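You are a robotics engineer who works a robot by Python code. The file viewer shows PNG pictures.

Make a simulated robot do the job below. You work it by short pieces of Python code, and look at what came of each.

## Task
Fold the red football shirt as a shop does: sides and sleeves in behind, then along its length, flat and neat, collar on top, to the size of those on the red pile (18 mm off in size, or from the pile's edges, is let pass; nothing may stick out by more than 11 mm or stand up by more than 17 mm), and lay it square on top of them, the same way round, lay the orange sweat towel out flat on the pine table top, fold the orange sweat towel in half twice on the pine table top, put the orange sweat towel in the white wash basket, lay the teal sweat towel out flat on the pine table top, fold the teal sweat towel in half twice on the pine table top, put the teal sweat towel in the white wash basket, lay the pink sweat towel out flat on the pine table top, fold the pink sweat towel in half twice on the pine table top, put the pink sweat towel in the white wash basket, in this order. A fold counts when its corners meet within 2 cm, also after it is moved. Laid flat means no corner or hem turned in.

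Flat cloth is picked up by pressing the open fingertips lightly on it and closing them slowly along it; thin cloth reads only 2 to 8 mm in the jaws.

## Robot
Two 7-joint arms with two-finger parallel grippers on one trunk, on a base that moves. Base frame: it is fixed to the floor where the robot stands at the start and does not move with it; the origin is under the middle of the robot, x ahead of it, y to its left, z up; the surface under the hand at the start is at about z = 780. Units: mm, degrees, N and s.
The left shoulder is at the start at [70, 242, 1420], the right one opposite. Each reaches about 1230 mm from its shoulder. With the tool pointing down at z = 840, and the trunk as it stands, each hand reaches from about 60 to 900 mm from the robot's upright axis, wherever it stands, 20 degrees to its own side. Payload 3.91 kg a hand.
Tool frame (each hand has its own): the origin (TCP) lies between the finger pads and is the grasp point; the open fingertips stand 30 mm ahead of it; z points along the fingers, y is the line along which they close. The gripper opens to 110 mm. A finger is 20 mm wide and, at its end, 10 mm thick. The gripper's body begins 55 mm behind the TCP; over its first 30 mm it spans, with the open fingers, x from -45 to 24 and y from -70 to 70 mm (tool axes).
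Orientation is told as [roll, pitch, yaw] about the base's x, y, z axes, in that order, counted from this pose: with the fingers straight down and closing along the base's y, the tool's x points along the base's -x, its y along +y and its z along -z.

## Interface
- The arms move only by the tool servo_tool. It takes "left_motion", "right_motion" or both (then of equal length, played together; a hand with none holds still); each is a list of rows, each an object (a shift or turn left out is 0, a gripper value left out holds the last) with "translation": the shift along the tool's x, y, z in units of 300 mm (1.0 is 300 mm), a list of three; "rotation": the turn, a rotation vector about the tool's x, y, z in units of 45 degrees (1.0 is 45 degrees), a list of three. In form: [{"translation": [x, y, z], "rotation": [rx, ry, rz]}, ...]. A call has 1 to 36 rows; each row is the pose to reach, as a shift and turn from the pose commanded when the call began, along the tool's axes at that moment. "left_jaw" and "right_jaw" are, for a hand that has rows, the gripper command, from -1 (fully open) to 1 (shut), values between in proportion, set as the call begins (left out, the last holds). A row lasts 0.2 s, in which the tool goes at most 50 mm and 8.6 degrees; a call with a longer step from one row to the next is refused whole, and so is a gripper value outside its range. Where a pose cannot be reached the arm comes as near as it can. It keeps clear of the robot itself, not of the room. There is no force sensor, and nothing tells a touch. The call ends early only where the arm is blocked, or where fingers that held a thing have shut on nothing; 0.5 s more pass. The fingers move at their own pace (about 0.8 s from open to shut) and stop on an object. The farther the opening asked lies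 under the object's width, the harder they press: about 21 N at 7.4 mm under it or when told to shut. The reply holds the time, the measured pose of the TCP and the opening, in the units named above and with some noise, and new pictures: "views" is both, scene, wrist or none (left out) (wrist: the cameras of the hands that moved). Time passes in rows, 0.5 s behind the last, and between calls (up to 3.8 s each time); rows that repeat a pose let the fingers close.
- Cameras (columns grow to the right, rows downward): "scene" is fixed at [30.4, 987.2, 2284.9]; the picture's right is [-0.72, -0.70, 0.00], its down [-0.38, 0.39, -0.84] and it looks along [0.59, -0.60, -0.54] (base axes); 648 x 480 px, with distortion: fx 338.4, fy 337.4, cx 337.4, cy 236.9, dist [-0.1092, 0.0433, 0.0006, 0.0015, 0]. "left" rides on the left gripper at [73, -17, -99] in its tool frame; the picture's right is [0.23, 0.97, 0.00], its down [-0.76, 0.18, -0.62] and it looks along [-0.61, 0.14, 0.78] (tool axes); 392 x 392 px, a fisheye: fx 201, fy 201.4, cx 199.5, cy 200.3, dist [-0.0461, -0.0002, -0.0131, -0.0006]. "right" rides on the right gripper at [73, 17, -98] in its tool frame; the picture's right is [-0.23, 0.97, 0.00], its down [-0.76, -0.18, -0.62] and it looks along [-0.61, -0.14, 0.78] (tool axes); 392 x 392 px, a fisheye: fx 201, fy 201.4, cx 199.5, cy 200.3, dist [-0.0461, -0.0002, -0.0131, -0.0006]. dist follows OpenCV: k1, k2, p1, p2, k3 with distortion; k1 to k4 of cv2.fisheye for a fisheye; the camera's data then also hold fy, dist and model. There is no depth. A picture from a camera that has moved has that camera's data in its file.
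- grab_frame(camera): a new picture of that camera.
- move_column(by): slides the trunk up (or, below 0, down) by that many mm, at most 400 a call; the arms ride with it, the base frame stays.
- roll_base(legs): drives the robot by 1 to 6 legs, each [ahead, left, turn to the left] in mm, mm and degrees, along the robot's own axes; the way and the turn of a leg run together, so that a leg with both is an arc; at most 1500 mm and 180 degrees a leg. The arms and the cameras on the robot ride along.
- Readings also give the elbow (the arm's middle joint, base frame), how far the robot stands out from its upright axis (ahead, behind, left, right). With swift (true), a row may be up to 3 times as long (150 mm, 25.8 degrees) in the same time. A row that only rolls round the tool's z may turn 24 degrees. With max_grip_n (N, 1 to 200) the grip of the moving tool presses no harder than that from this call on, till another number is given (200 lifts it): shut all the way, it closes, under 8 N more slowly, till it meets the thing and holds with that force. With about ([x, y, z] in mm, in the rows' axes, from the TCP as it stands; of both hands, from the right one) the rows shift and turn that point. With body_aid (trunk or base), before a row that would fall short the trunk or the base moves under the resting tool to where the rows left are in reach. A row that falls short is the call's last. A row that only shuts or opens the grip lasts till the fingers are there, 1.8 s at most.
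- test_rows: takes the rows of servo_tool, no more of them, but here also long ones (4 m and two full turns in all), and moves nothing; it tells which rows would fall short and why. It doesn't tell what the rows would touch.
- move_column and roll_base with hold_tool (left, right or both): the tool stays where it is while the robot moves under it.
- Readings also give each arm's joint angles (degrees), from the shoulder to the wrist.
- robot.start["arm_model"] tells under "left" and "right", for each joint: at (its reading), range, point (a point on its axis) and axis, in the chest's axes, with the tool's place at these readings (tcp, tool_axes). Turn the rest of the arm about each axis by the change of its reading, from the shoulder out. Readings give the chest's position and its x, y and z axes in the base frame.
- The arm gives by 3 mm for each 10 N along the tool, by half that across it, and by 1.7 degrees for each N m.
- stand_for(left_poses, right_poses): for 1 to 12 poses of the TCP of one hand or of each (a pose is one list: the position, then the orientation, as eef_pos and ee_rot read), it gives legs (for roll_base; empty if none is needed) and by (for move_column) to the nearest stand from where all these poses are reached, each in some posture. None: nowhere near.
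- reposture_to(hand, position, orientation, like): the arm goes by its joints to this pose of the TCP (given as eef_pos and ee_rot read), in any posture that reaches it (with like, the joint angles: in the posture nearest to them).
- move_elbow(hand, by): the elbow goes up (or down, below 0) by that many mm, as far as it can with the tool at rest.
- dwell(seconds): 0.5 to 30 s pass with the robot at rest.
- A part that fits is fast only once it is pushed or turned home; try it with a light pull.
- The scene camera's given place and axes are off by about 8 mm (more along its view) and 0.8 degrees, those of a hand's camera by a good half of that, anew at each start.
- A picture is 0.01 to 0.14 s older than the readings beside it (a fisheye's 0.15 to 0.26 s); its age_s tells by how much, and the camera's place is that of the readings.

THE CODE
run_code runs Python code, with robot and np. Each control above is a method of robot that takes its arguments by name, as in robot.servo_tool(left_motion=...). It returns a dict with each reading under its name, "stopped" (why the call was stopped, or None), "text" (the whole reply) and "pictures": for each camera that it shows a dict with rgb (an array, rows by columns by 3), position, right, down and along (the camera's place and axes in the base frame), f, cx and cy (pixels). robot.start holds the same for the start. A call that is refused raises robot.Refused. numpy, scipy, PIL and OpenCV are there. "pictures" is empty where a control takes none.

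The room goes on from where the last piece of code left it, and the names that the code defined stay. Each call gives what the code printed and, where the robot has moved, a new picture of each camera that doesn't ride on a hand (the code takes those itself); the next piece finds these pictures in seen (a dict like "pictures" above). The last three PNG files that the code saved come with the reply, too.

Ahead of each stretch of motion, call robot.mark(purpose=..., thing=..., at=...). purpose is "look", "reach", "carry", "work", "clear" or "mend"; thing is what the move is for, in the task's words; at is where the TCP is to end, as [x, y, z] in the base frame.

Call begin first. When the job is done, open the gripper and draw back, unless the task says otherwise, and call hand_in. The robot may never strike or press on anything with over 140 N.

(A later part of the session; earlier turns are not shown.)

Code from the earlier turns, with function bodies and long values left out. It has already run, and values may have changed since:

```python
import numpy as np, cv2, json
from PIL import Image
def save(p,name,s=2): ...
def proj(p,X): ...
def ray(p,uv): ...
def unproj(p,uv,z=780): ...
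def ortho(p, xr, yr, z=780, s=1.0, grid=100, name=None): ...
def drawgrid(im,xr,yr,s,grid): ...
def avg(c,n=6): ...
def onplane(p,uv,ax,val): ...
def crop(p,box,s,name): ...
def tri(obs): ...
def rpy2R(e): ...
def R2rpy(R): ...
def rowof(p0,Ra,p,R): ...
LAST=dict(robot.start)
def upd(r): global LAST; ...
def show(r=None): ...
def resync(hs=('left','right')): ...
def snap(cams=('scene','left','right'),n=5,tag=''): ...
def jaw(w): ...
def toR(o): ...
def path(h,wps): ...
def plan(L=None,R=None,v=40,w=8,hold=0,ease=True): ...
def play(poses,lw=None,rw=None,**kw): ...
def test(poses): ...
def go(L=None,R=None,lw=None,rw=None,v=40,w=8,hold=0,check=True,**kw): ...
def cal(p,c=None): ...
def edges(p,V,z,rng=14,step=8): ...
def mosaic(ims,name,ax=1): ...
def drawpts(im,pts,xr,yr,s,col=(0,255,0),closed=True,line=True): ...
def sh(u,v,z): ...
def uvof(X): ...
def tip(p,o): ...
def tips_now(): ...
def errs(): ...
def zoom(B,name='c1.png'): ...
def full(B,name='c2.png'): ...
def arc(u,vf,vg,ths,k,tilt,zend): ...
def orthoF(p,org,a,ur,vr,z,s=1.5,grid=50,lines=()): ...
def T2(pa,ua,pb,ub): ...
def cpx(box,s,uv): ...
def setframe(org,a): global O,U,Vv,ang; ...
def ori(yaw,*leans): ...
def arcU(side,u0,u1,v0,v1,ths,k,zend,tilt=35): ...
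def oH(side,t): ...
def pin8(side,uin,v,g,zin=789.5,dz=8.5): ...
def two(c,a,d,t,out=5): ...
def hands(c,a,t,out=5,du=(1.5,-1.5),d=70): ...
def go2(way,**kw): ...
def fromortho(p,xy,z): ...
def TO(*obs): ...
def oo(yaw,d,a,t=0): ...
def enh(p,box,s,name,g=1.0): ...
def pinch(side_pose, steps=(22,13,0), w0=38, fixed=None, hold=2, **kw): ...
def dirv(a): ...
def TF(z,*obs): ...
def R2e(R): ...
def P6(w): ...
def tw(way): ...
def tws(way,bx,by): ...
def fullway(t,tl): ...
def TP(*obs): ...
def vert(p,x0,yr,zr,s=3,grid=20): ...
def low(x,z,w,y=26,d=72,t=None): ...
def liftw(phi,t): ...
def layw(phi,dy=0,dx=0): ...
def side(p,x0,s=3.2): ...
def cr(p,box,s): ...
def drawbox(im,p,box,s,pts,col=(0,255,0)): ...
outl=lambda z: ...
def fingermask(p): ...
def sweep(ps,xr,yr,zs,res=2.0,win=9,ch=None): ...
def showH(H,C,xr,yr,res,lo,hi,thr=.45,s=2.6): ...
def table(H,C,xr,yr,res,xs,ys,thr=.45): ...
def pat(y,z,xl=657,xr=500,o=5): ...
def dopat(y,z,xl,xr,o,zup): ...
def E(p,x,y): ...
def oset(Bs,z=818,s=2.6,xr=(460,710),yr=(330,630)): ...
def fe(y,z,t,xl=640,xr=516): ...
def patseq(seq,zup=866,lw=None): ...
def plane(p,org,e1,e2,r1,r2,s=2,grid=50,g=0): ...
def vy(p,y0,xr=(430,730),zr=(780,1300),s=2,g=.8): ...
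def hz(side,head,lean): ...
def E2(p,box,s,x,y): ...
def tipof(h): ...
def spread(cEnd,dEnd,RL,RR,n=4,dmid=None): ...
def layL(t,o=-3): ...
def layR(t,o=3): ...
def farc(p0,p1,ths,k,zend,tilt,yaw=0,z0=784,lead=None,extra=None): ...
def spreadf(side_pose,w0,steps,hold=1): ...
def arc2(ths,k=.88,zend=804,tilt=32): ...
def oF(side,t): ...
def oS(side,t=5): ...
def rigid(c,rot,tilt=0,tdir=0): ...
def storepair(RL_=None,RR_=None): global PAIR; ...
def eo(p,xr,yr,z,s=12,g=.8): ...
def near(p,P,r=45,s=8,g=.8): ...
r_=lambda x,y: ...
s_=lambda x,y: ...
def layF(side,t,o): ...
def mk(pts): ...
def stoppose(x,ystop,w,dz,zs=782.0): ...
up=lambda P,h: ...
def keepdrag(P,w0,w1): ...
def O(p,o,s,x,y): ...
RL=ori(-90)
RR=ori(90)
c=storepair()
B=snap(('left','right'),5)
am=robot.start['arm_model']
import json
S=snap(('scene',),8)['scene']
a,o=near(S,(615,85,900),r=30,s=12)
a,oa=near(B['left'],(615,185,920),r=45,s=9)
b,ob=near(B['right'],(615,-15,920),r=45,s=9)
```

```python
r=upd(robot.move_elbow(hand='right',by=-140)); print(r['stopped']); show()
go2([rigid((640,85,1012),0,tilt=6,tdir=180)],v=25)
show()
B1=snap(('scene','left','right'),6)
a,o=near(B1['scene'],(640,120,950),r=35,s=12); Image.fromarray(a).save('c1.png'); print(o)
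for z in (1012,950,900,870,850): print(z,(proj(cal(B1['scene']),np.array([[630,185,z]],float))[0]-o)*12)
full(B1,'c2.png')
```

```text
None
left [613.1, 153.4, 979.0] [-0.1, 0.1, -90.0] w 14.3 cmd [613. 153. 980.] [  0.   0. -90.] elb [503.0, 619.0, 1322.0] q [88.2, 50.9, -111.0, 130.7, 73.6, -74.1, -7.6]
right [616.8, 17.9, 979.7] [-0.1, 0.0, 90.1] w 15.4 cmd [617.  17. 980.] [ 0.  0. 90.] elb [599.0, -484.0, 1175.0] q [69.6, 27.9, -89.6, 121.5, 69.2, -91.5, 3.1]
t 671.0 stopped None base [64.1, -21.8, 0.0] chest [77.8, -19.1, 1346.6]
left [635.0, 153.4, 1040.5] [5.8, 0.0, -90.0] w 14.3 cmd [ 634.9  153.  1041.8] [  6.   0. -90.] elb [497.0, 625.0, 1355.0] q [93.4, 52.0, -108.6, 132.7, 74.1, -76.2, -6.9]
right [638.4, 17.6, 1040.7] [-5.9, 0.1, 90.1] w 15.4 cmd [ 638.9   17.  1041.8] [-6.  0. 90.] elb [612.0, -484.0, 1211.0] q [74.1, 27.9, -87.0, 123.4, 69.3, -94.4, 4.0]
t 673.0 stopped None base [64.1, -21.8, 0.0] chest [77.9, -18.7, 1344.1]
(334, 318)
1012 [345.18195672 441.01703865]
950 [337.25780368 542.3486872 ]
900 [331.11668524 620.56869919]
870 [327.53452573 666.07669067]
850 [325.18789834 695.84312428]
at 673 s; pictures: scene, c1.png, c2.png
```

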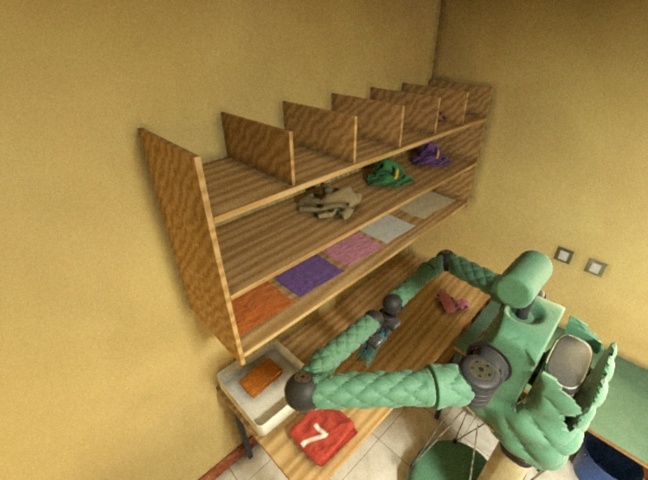

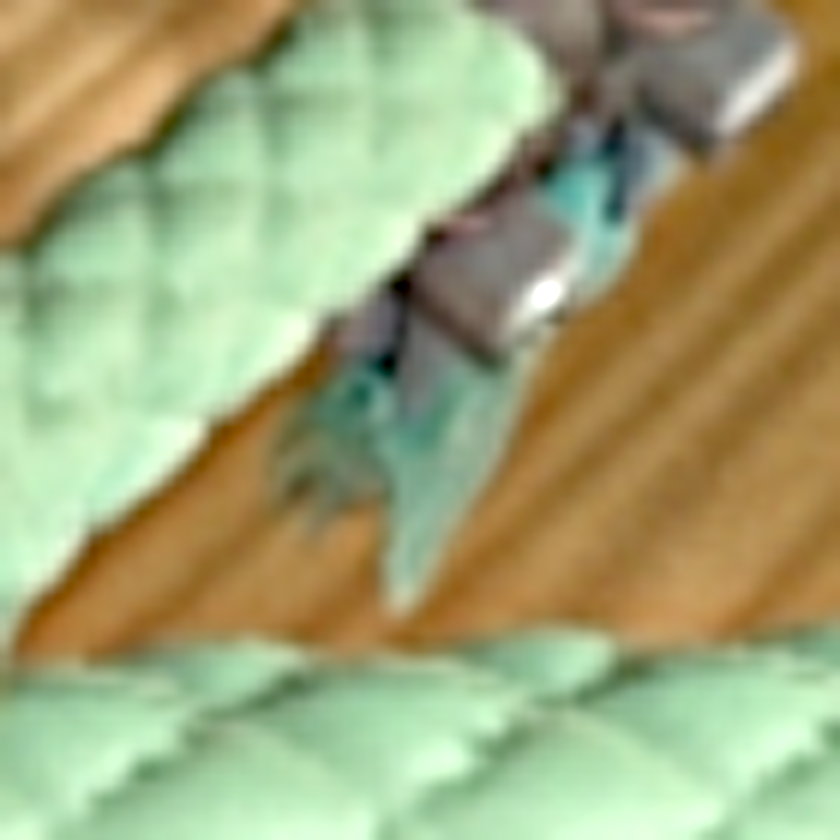

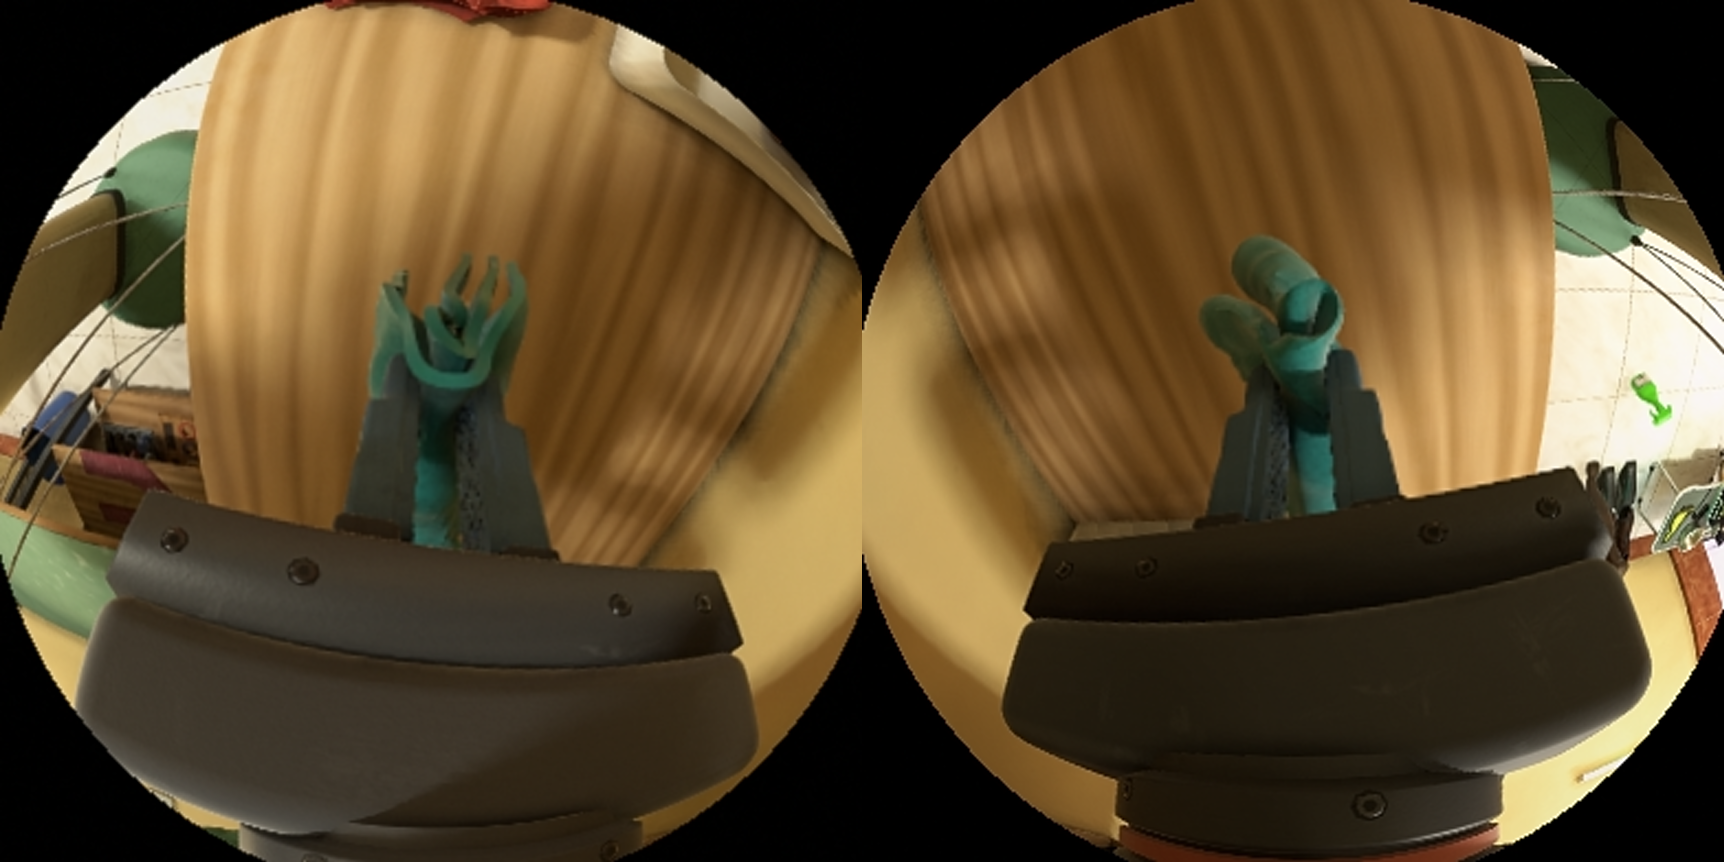

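```python
print(TP(O(B1['scene'],o,12,402,612),(B1['left'],(404,272),2.2)))
print(TP(O(B1['scene'],o,12,318,535),(B1['left'],(468,257),2.2)))
way=[rigid((800,440,1012),0,10,180),rigid((950,505,1005),0,16,180),rigid((1045,510,960),0,18,180),rigid((1000,510,900),0,14,180),rigid((930,510,850),0,8,180),rigid((970,510,815),0,0,180)]
print(tws(way,105,256)); print(tws(way,105,330))
print(LAST['stands out'])
```

```text
(array([629.3, 145.8, 870.1]), np.float64(1.0))
(array([651.1, 178.1, 932.5]), np.float64(2.3))
every row is in reach
every row is in reach
[650.0, 270.0, 740.0, 540.0]
at 673 s; pictures: scene
```

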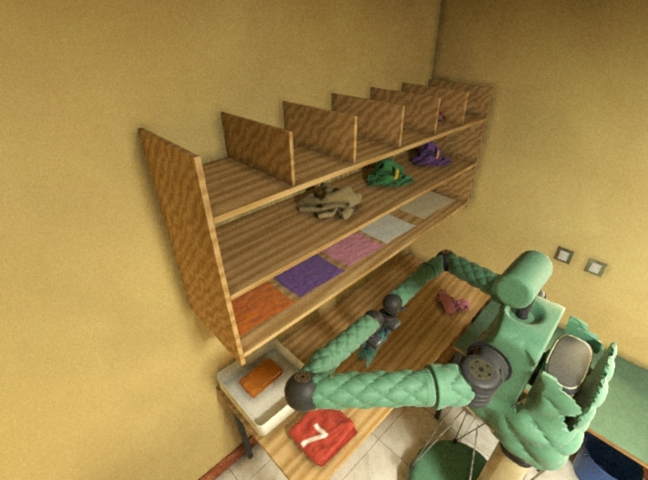

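```python
robot.mark(purpose='mend',thing='teal sweat towel, lay it back so the slipped ply lies flat',at=[600,150,850])
go2([rigid((700,105,965),0,12,180),rigid((722,110,922),0,16,180),rigid((690,100,885),0,18,180),rigid((640,88,850),0,16,180),rigid((596,80,826),0,12,180)],v=22)
show()
B=snap(('left','right'),5); full(B,'c2.png')
mosaic([eo(B['left'],(550,750),(100,230),786,s=5),eo(B['right'],(550,750),(-60,70),790,s=5)],'c3.png')
```

```text
left [587.4, 148.4, 854.6] [12.2, 0.0, -89.8] w 14.0 cmd [587.8 148.  855.3] [ 12.   0. -90.] elb [503.0, 606.0, 1241.0] q [76.4, 48.8, -116.6, 130.0, 44.2, -69.7, 4.5]
right [591.7, 12.5, 855.3] [-12.0, 0.0, 90.1] w 15.1 cmd [591.8  12.  855.3] [-12.   0.  90.] elb [570.0, -485.0, 1111.0] q [62.2, 27.9, -99.0, 121.2, 45.0, -86.3, 7.6]
t 677.4 stopped None base [64.1, -21.8, 0.0] chest [76.9, -18.9, 1346.0]
at 678 s; pictures: scene, c2.png, c3.png
```

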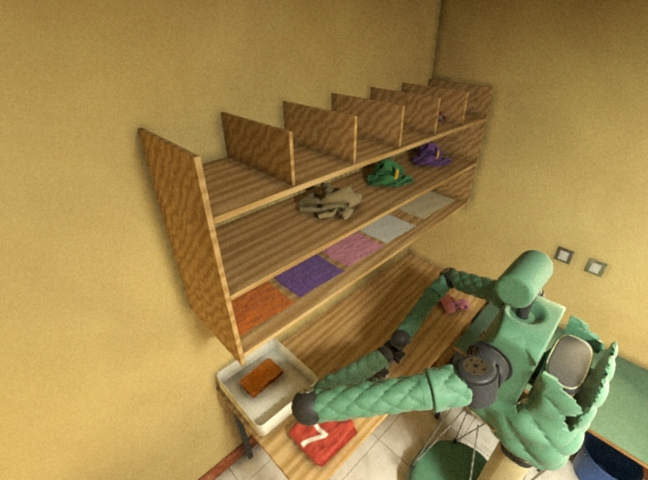

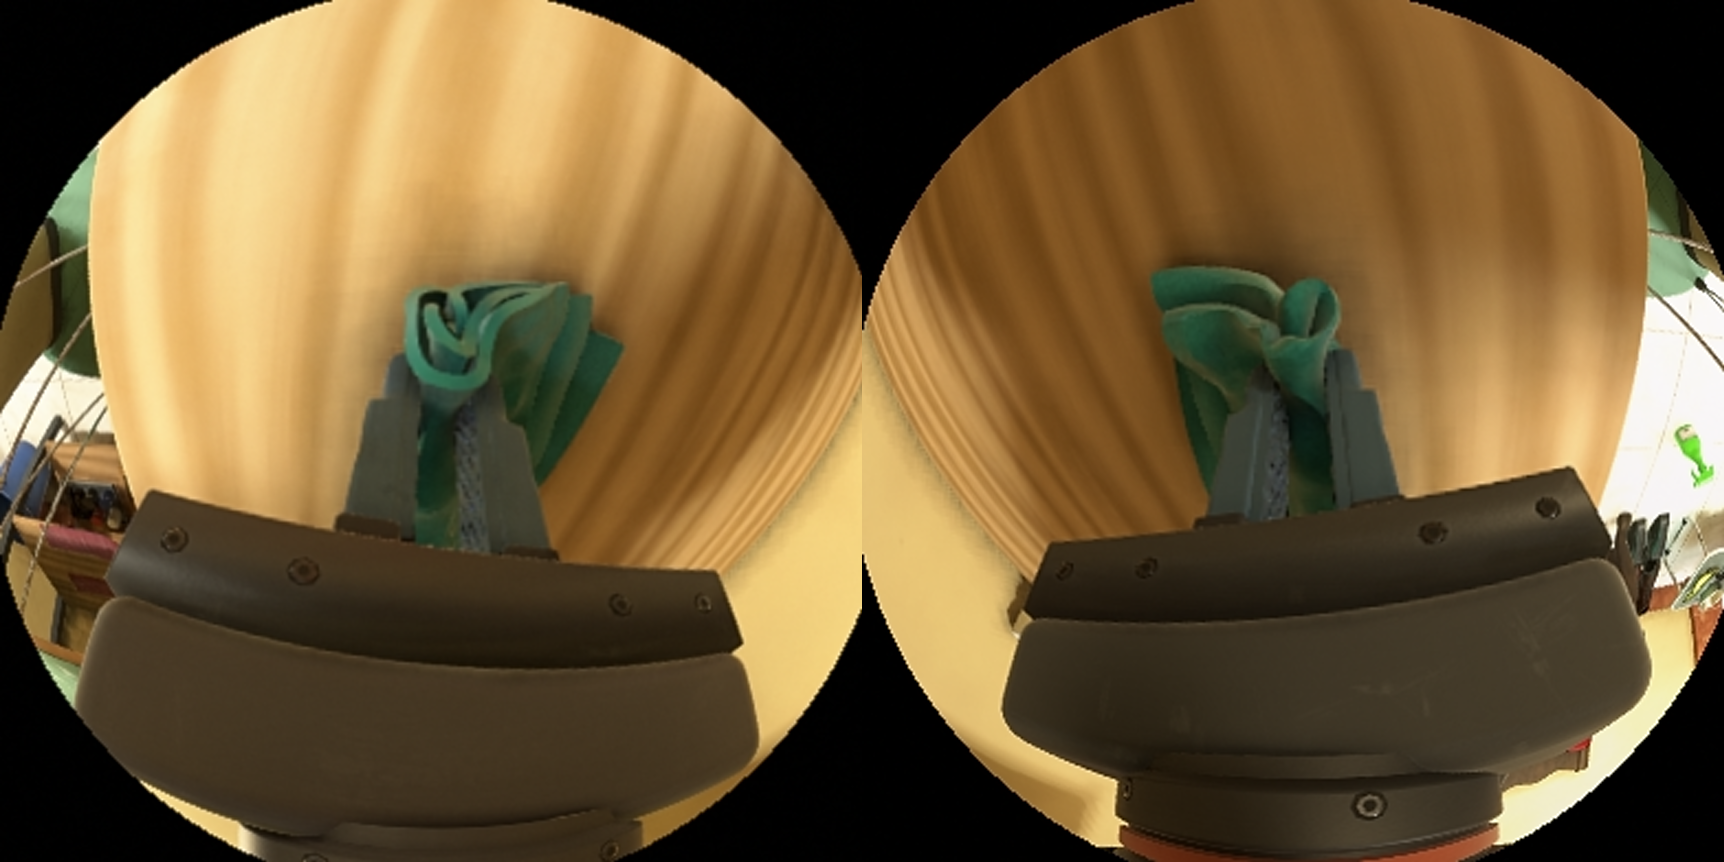

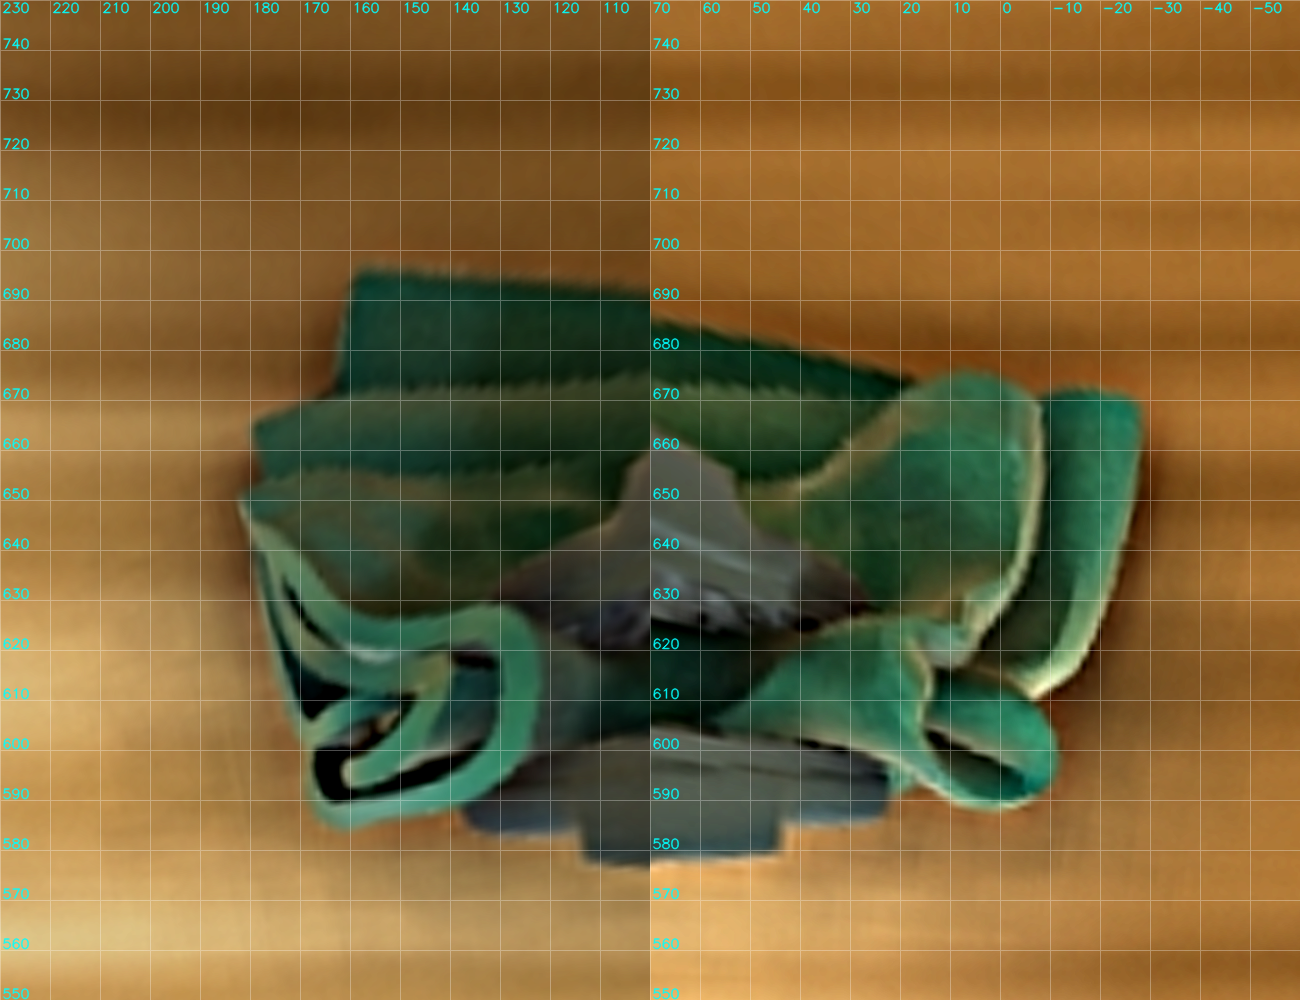

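```python
def stopX(yaw,xin,y,w,dz,zs):
    """-x finger's inner face at xin with its lowest edge at zs, +x finger dz higher"""
    t=np.degrees(np.arcsin(dz/(w+10))); R=ori(yaw,(180,t)); ax=R[:,1]*np.sign(R[0,1])
    inner=np.array([xin,y,zs+10*np.sin(np.radians(t))])
    return tip(inner+ax*w/2,R)
a=rigid((586,79,817),0,12,180)
go(L=[a[0],stopX(-90,577,147,14,5,785.5)],R=[a[1],stopX(90,581,11,15,5,786)],v=12,hold=1)
B0=snap(('left','right'),3); show()
for wl,dl,wr,dr in [(27,9.5,27,10),(41,11,41,12),(56,12,56,15)]:
    go(L=[stopX(-90,577,147,wl,dl,785.5)],R=[stopX(90,581,11,wr,dr,786)],lw=wl,rw=wr,hold=1,check=False)
show()
B=snap(('left','right'),5); full(B,'c2.png'); full(B0,'c1.png')
mosaic([eo(B['left'],(550,750),(100,230),792,s=5),eo(B['right'],(550,750),(-60,70),792,s=5)],'c3.png')
```

```text
left [576.6, 146.3, 821.4] [12.5, 0.0, -89.8] w 14.0 cmd [577.6 147.  818.4] [ 12.   0. -90.] elb [502.0, 600.0, 1219.0] q [73.0, 47.8, -117.3, 128.1, 40.2, -68.7, 5.8]
right [582.0, 12.1, 821.7] [-11.6, 0.0, 90.1] w 15.1 cmd [582.3  11.  818.9] [-11.5  -0.   90. ] elb [562.0, -482.0, 1096.0] q [60.2, 27.6, -100.9, 119.2, 42.6, -84.3, 7.8]
t 679.0 stopped None base [64.1, -21.8, 0.0] chest [74.4, -19.5, 1347.4]
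left [599.1, 147.5, 822.2] [10.6, -0.1, -89.8] w 55.9 cmd [599.1 147.  821.9] [ 10.5   0.  -90. ] elb [509.0, 597.0, 1228.0] q [74.9, 47.3, -117.1, 125.8, 44.9, -67.0, 3.0]
right [601.2, 11.1, 823.4] [-13.6, 0.0, 90.1] w 55.6 cmd [601.4  11.  823.9] [-13.1   0.   90. ] elb [565.0, -483.0, 1100.0] q [60.9, 27.7, -100.6, 118.5, 41.4, -84.0, 7.1]
t 681.3 stopped None base [64.1, -21.8, 0.0] chest [77.1, -19.1, 1346.0]
at 681 s; pictures: scene, c2.png, c1.png, c3.png
```

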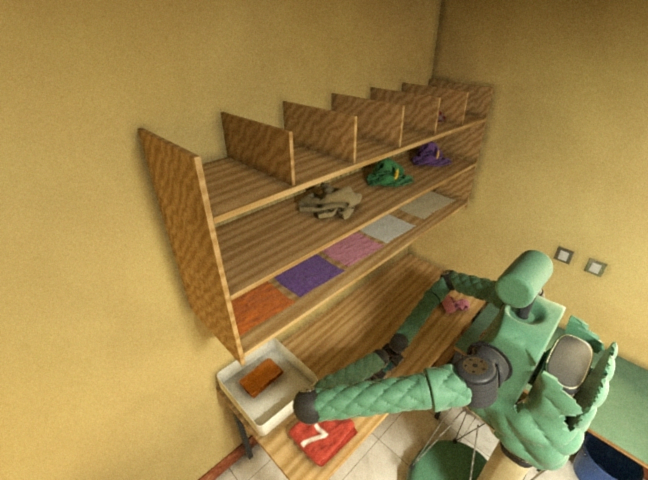

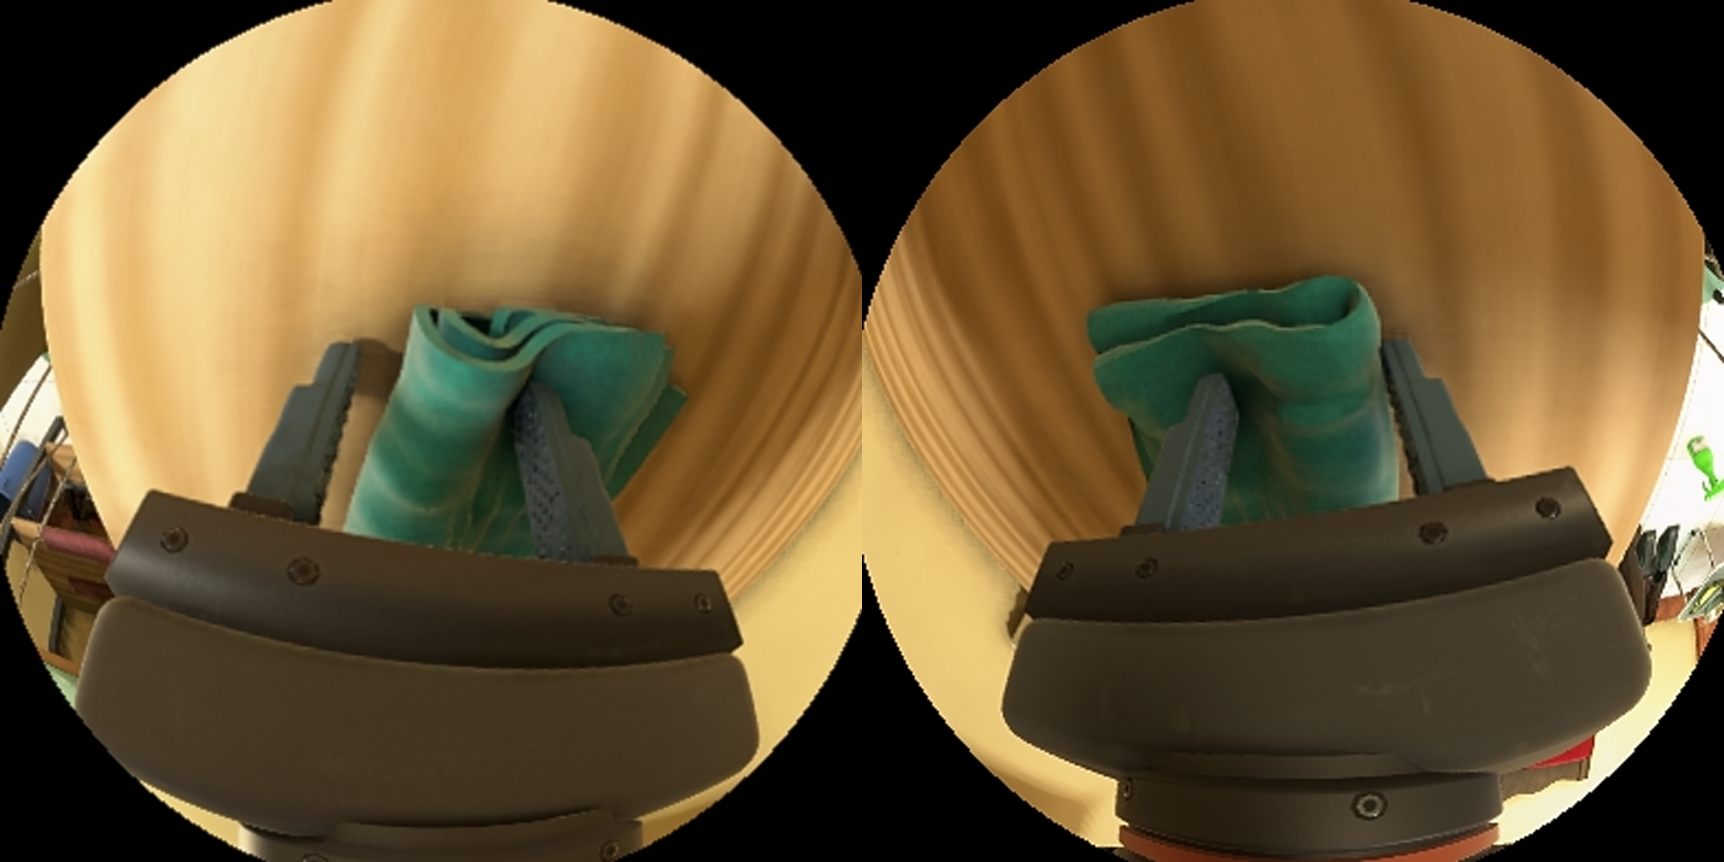

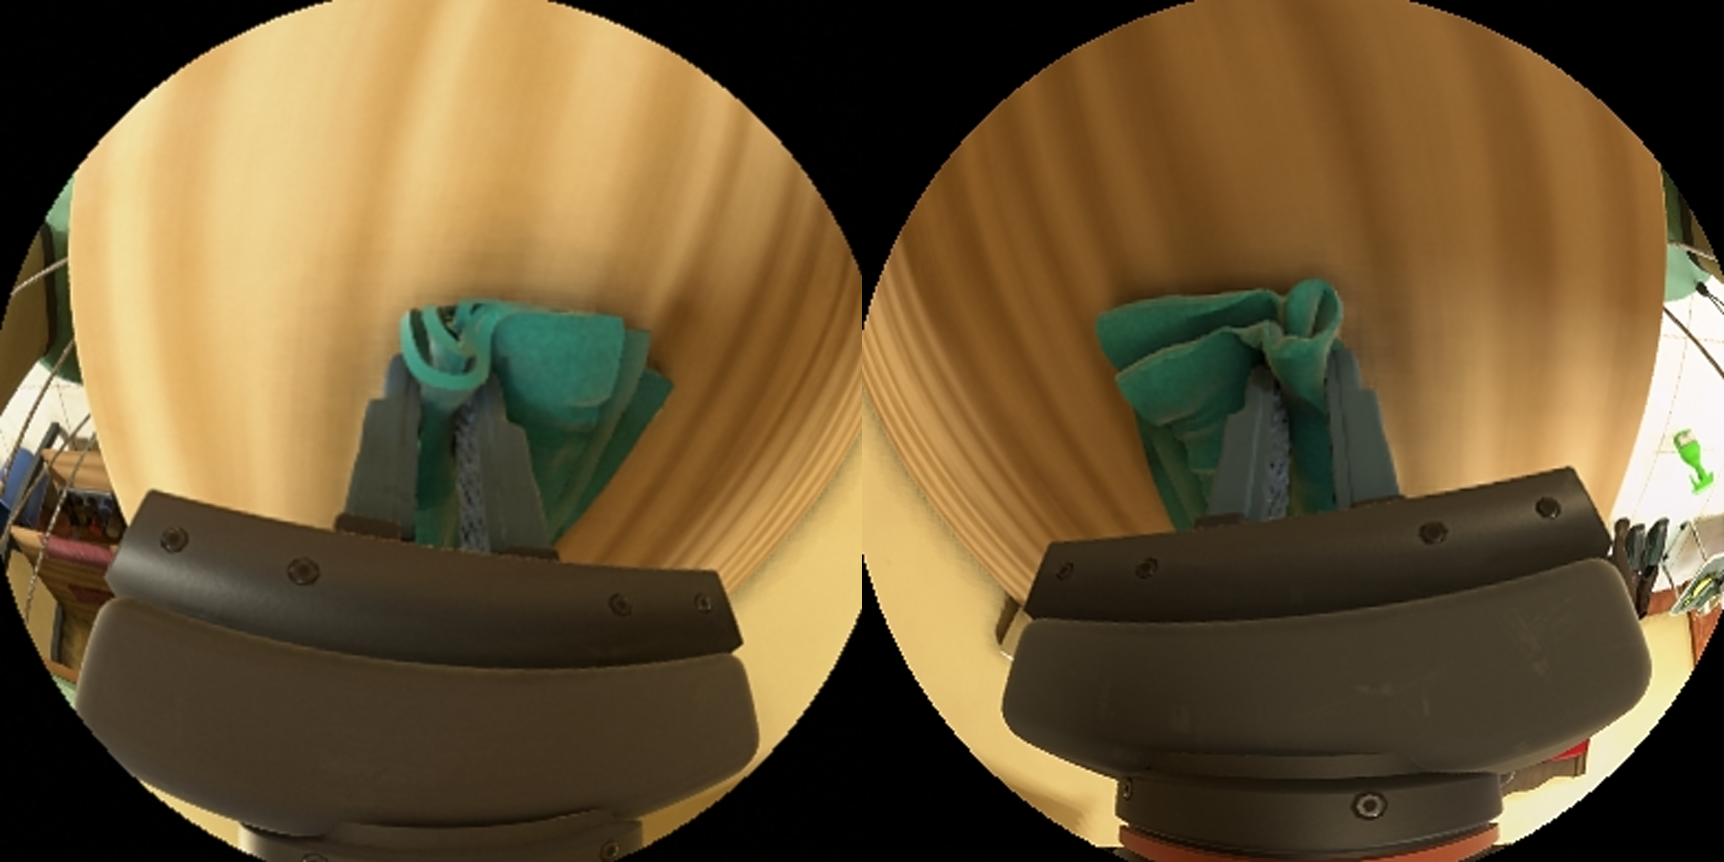

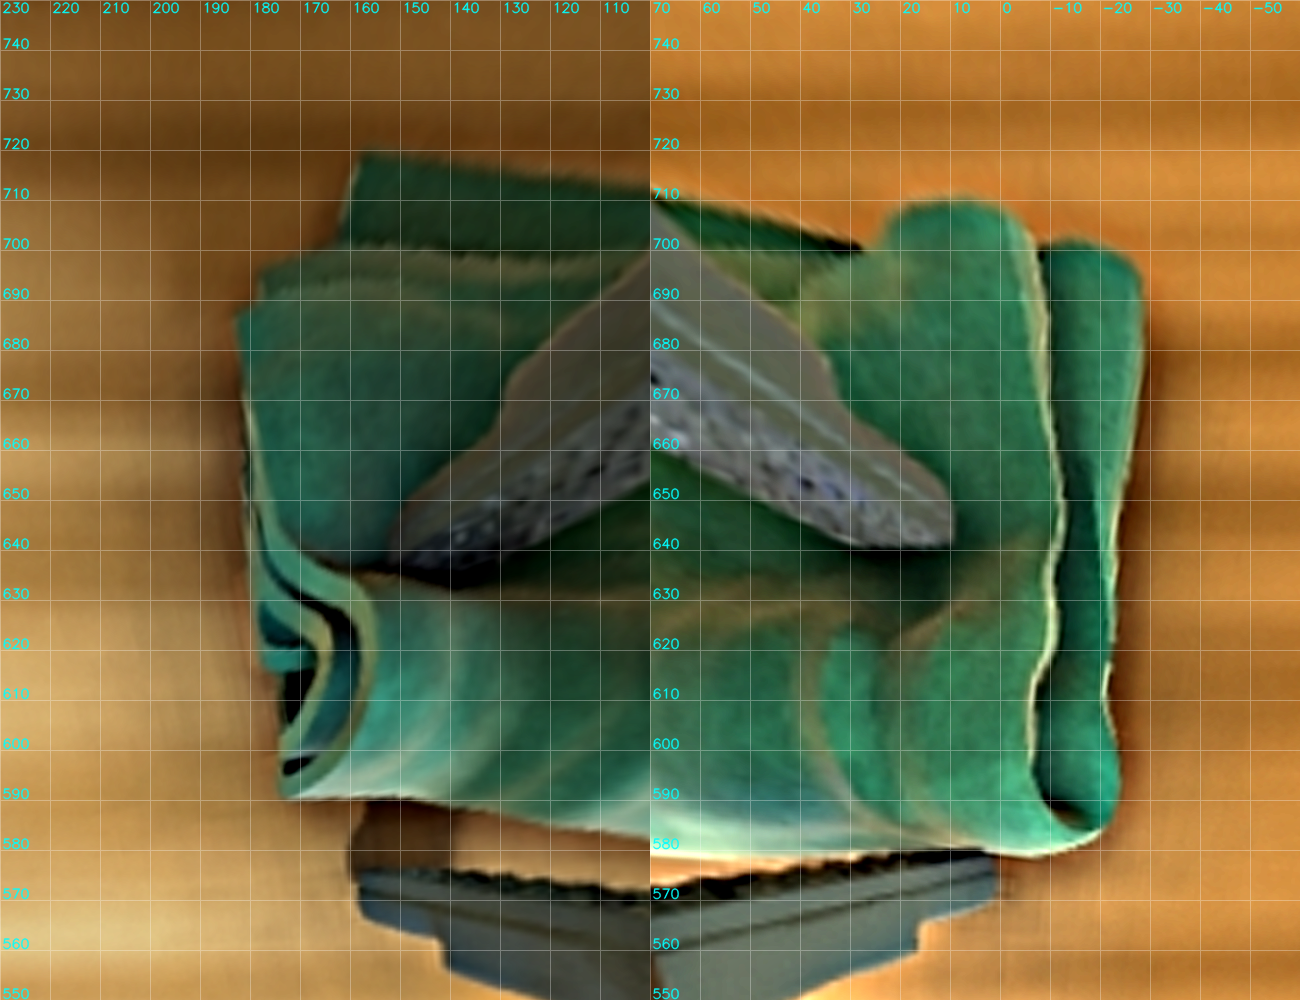

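```python
go(L=[tip((606,147,830),ori(-90,(180,8))),tip((645,160,872),RL)],R=[tip((610,11,830),ori(90,(180,8))),tip((645,5,872),RR)],v=20)
show()
B=snap(('left','right'),6); full(B,'c2.png')
mosaic([eo(B['left'],(550,750),(70,210),792,s=5),eo(B['right'],(550,750),(-50,90),792,s=5)],'c3.png')
```

```text
left [645.4, 160.1, 901.1] [0.1, 0.1, -90.0] w 55.9 cmd [645. 160. 902.] [  0.   0. -90.] elb [515.0, 605.0, 1289.0] q [83.6, 48.6, -113.8, 123.1, 69.0, -69.0, -10.5]
right [645.8, 5.3, 901.6] [0.1, 0.0, 90.1] w 55.6 cmd [645.   5. 902.] [ 0.  0. 90.] elb [584.0, -492.0, 1147.0] q [66.2, 28.8, -93.0, 115.4, 64.5, -86.0, -2.1]
t 683.2 stopped None base [64.1, -21.8, 0.0] chest [78.2, -19.1, 1346.3]
at 683 s; pictures: scene, c2.png, c3.png
```

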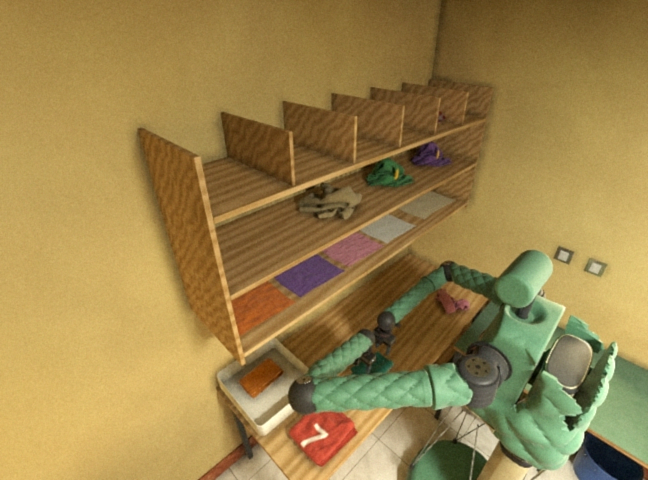

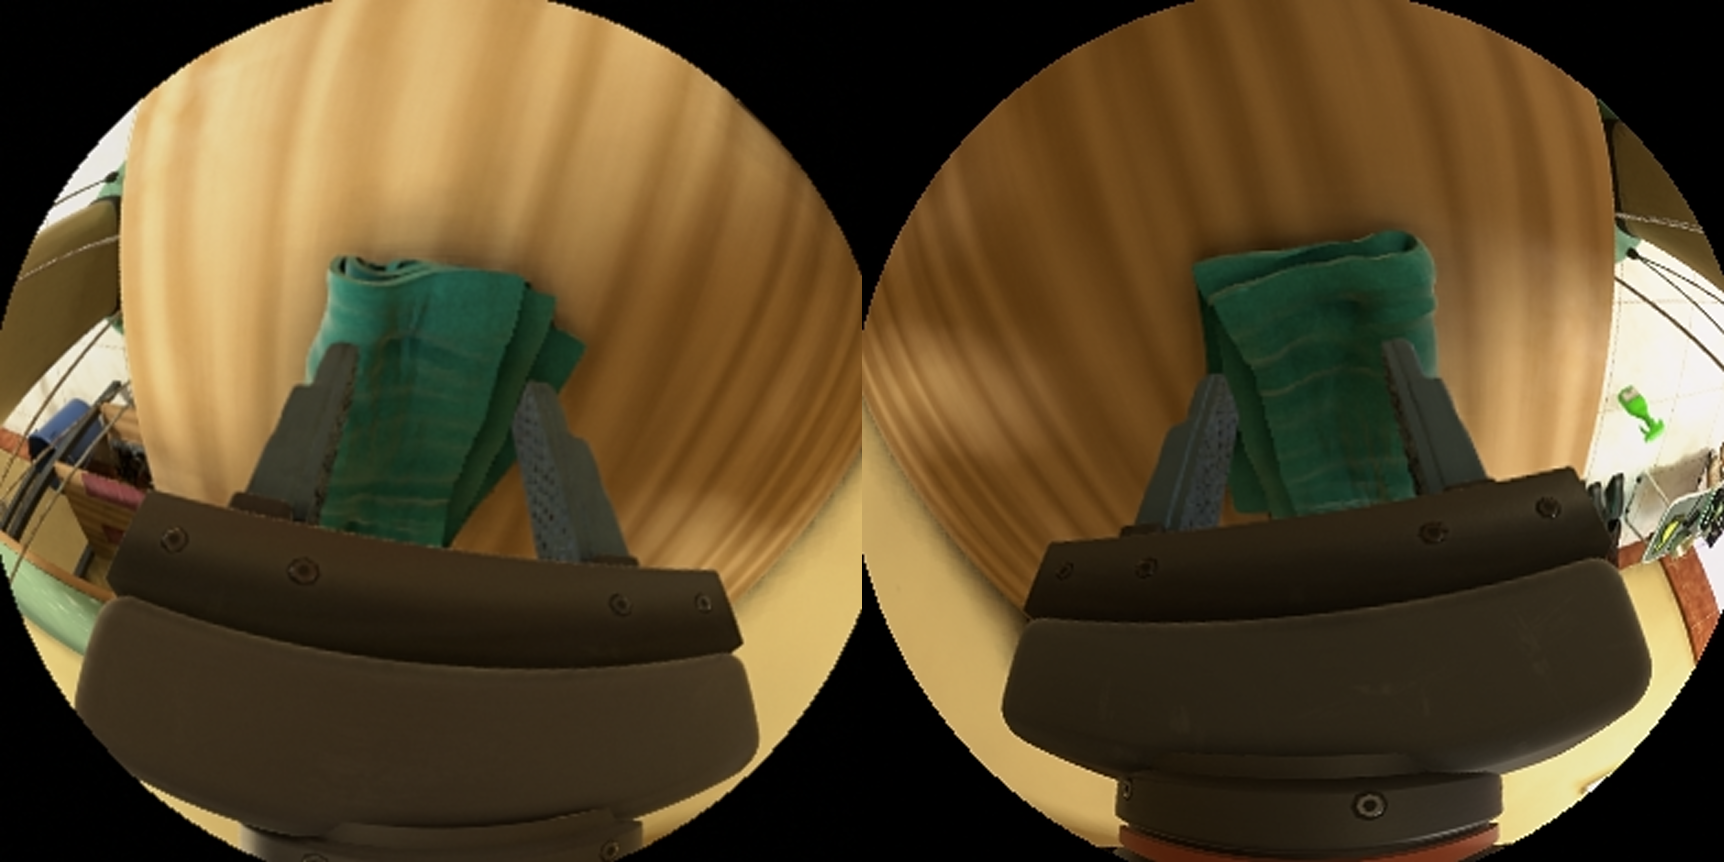

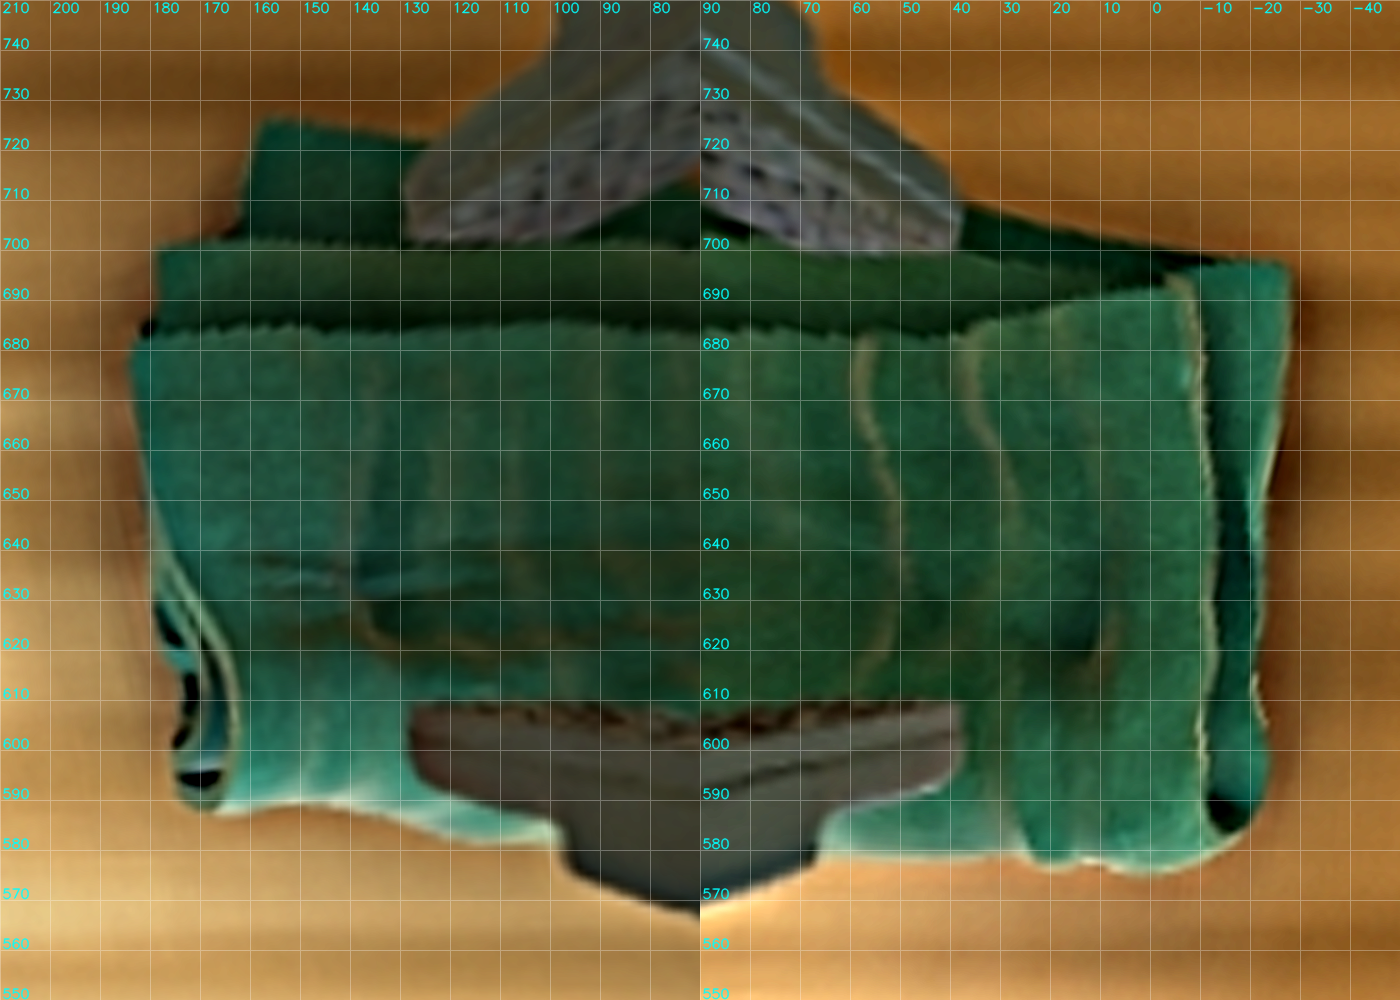

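```python
def sideY(x,yin,w,t,zin,yaw=0):
    """inner (-y) finger's inner face at yin with its inner edge at zin; wrist leans t toward +y"""
    R=ori(yaw,(90+yaw,t)); ax=R[:,1]*np.sign(R[1,1])
    return tip(np.array([x,yin,zin])+ax*w/2,R)
robot.mark(purpose='mend',thing='teal sweat towel, three upper corners',at=[670,168,817])
P=sideY(670,142,46,11.5,792)
go(L=[(P[0]+[-4,0,55],ori(-25,(90,8))),(P[0]+[0,0,30],P[1])],R=[tip((650,-25,876),RR),tip((655,-40,880),RR)],lw=46,v=30,w=8.4)
show()
B=snap(('left','right'),6); full(B,'c2.png')
mosaic([eo(B['left'],(570,750),(90,220),788,s=6)],'c3.png')
```

```text
left [669.6, 171.1, 845.7] [-11.6, 0.0, 0.2] w 45.9 cmd [670.  170.5 846.8] [-11.5   0.    0. ] elb [466.0, 632.0, 1219.0] q [70.3, 53.1, -103.1, 116.9, 69.2, -59.6, 68.0]
right [655.2, -39.6, 909.9] [0.0, 0.0, 90.1] w 55.6 cmd [655. -40. 910.] [ 0.  0. 90.] elb [567.0, -533.0, 1160.0] q [66.8, 33.7, -92.3, 117.2, 65.3, -85.4, -5.2]
t 686.1 stopped None base [64.1, -21.8, 0.0] chest [77.5, -18.9, 1345.7]
at 686 s; pictures: scene, c2.png, c3.png
```

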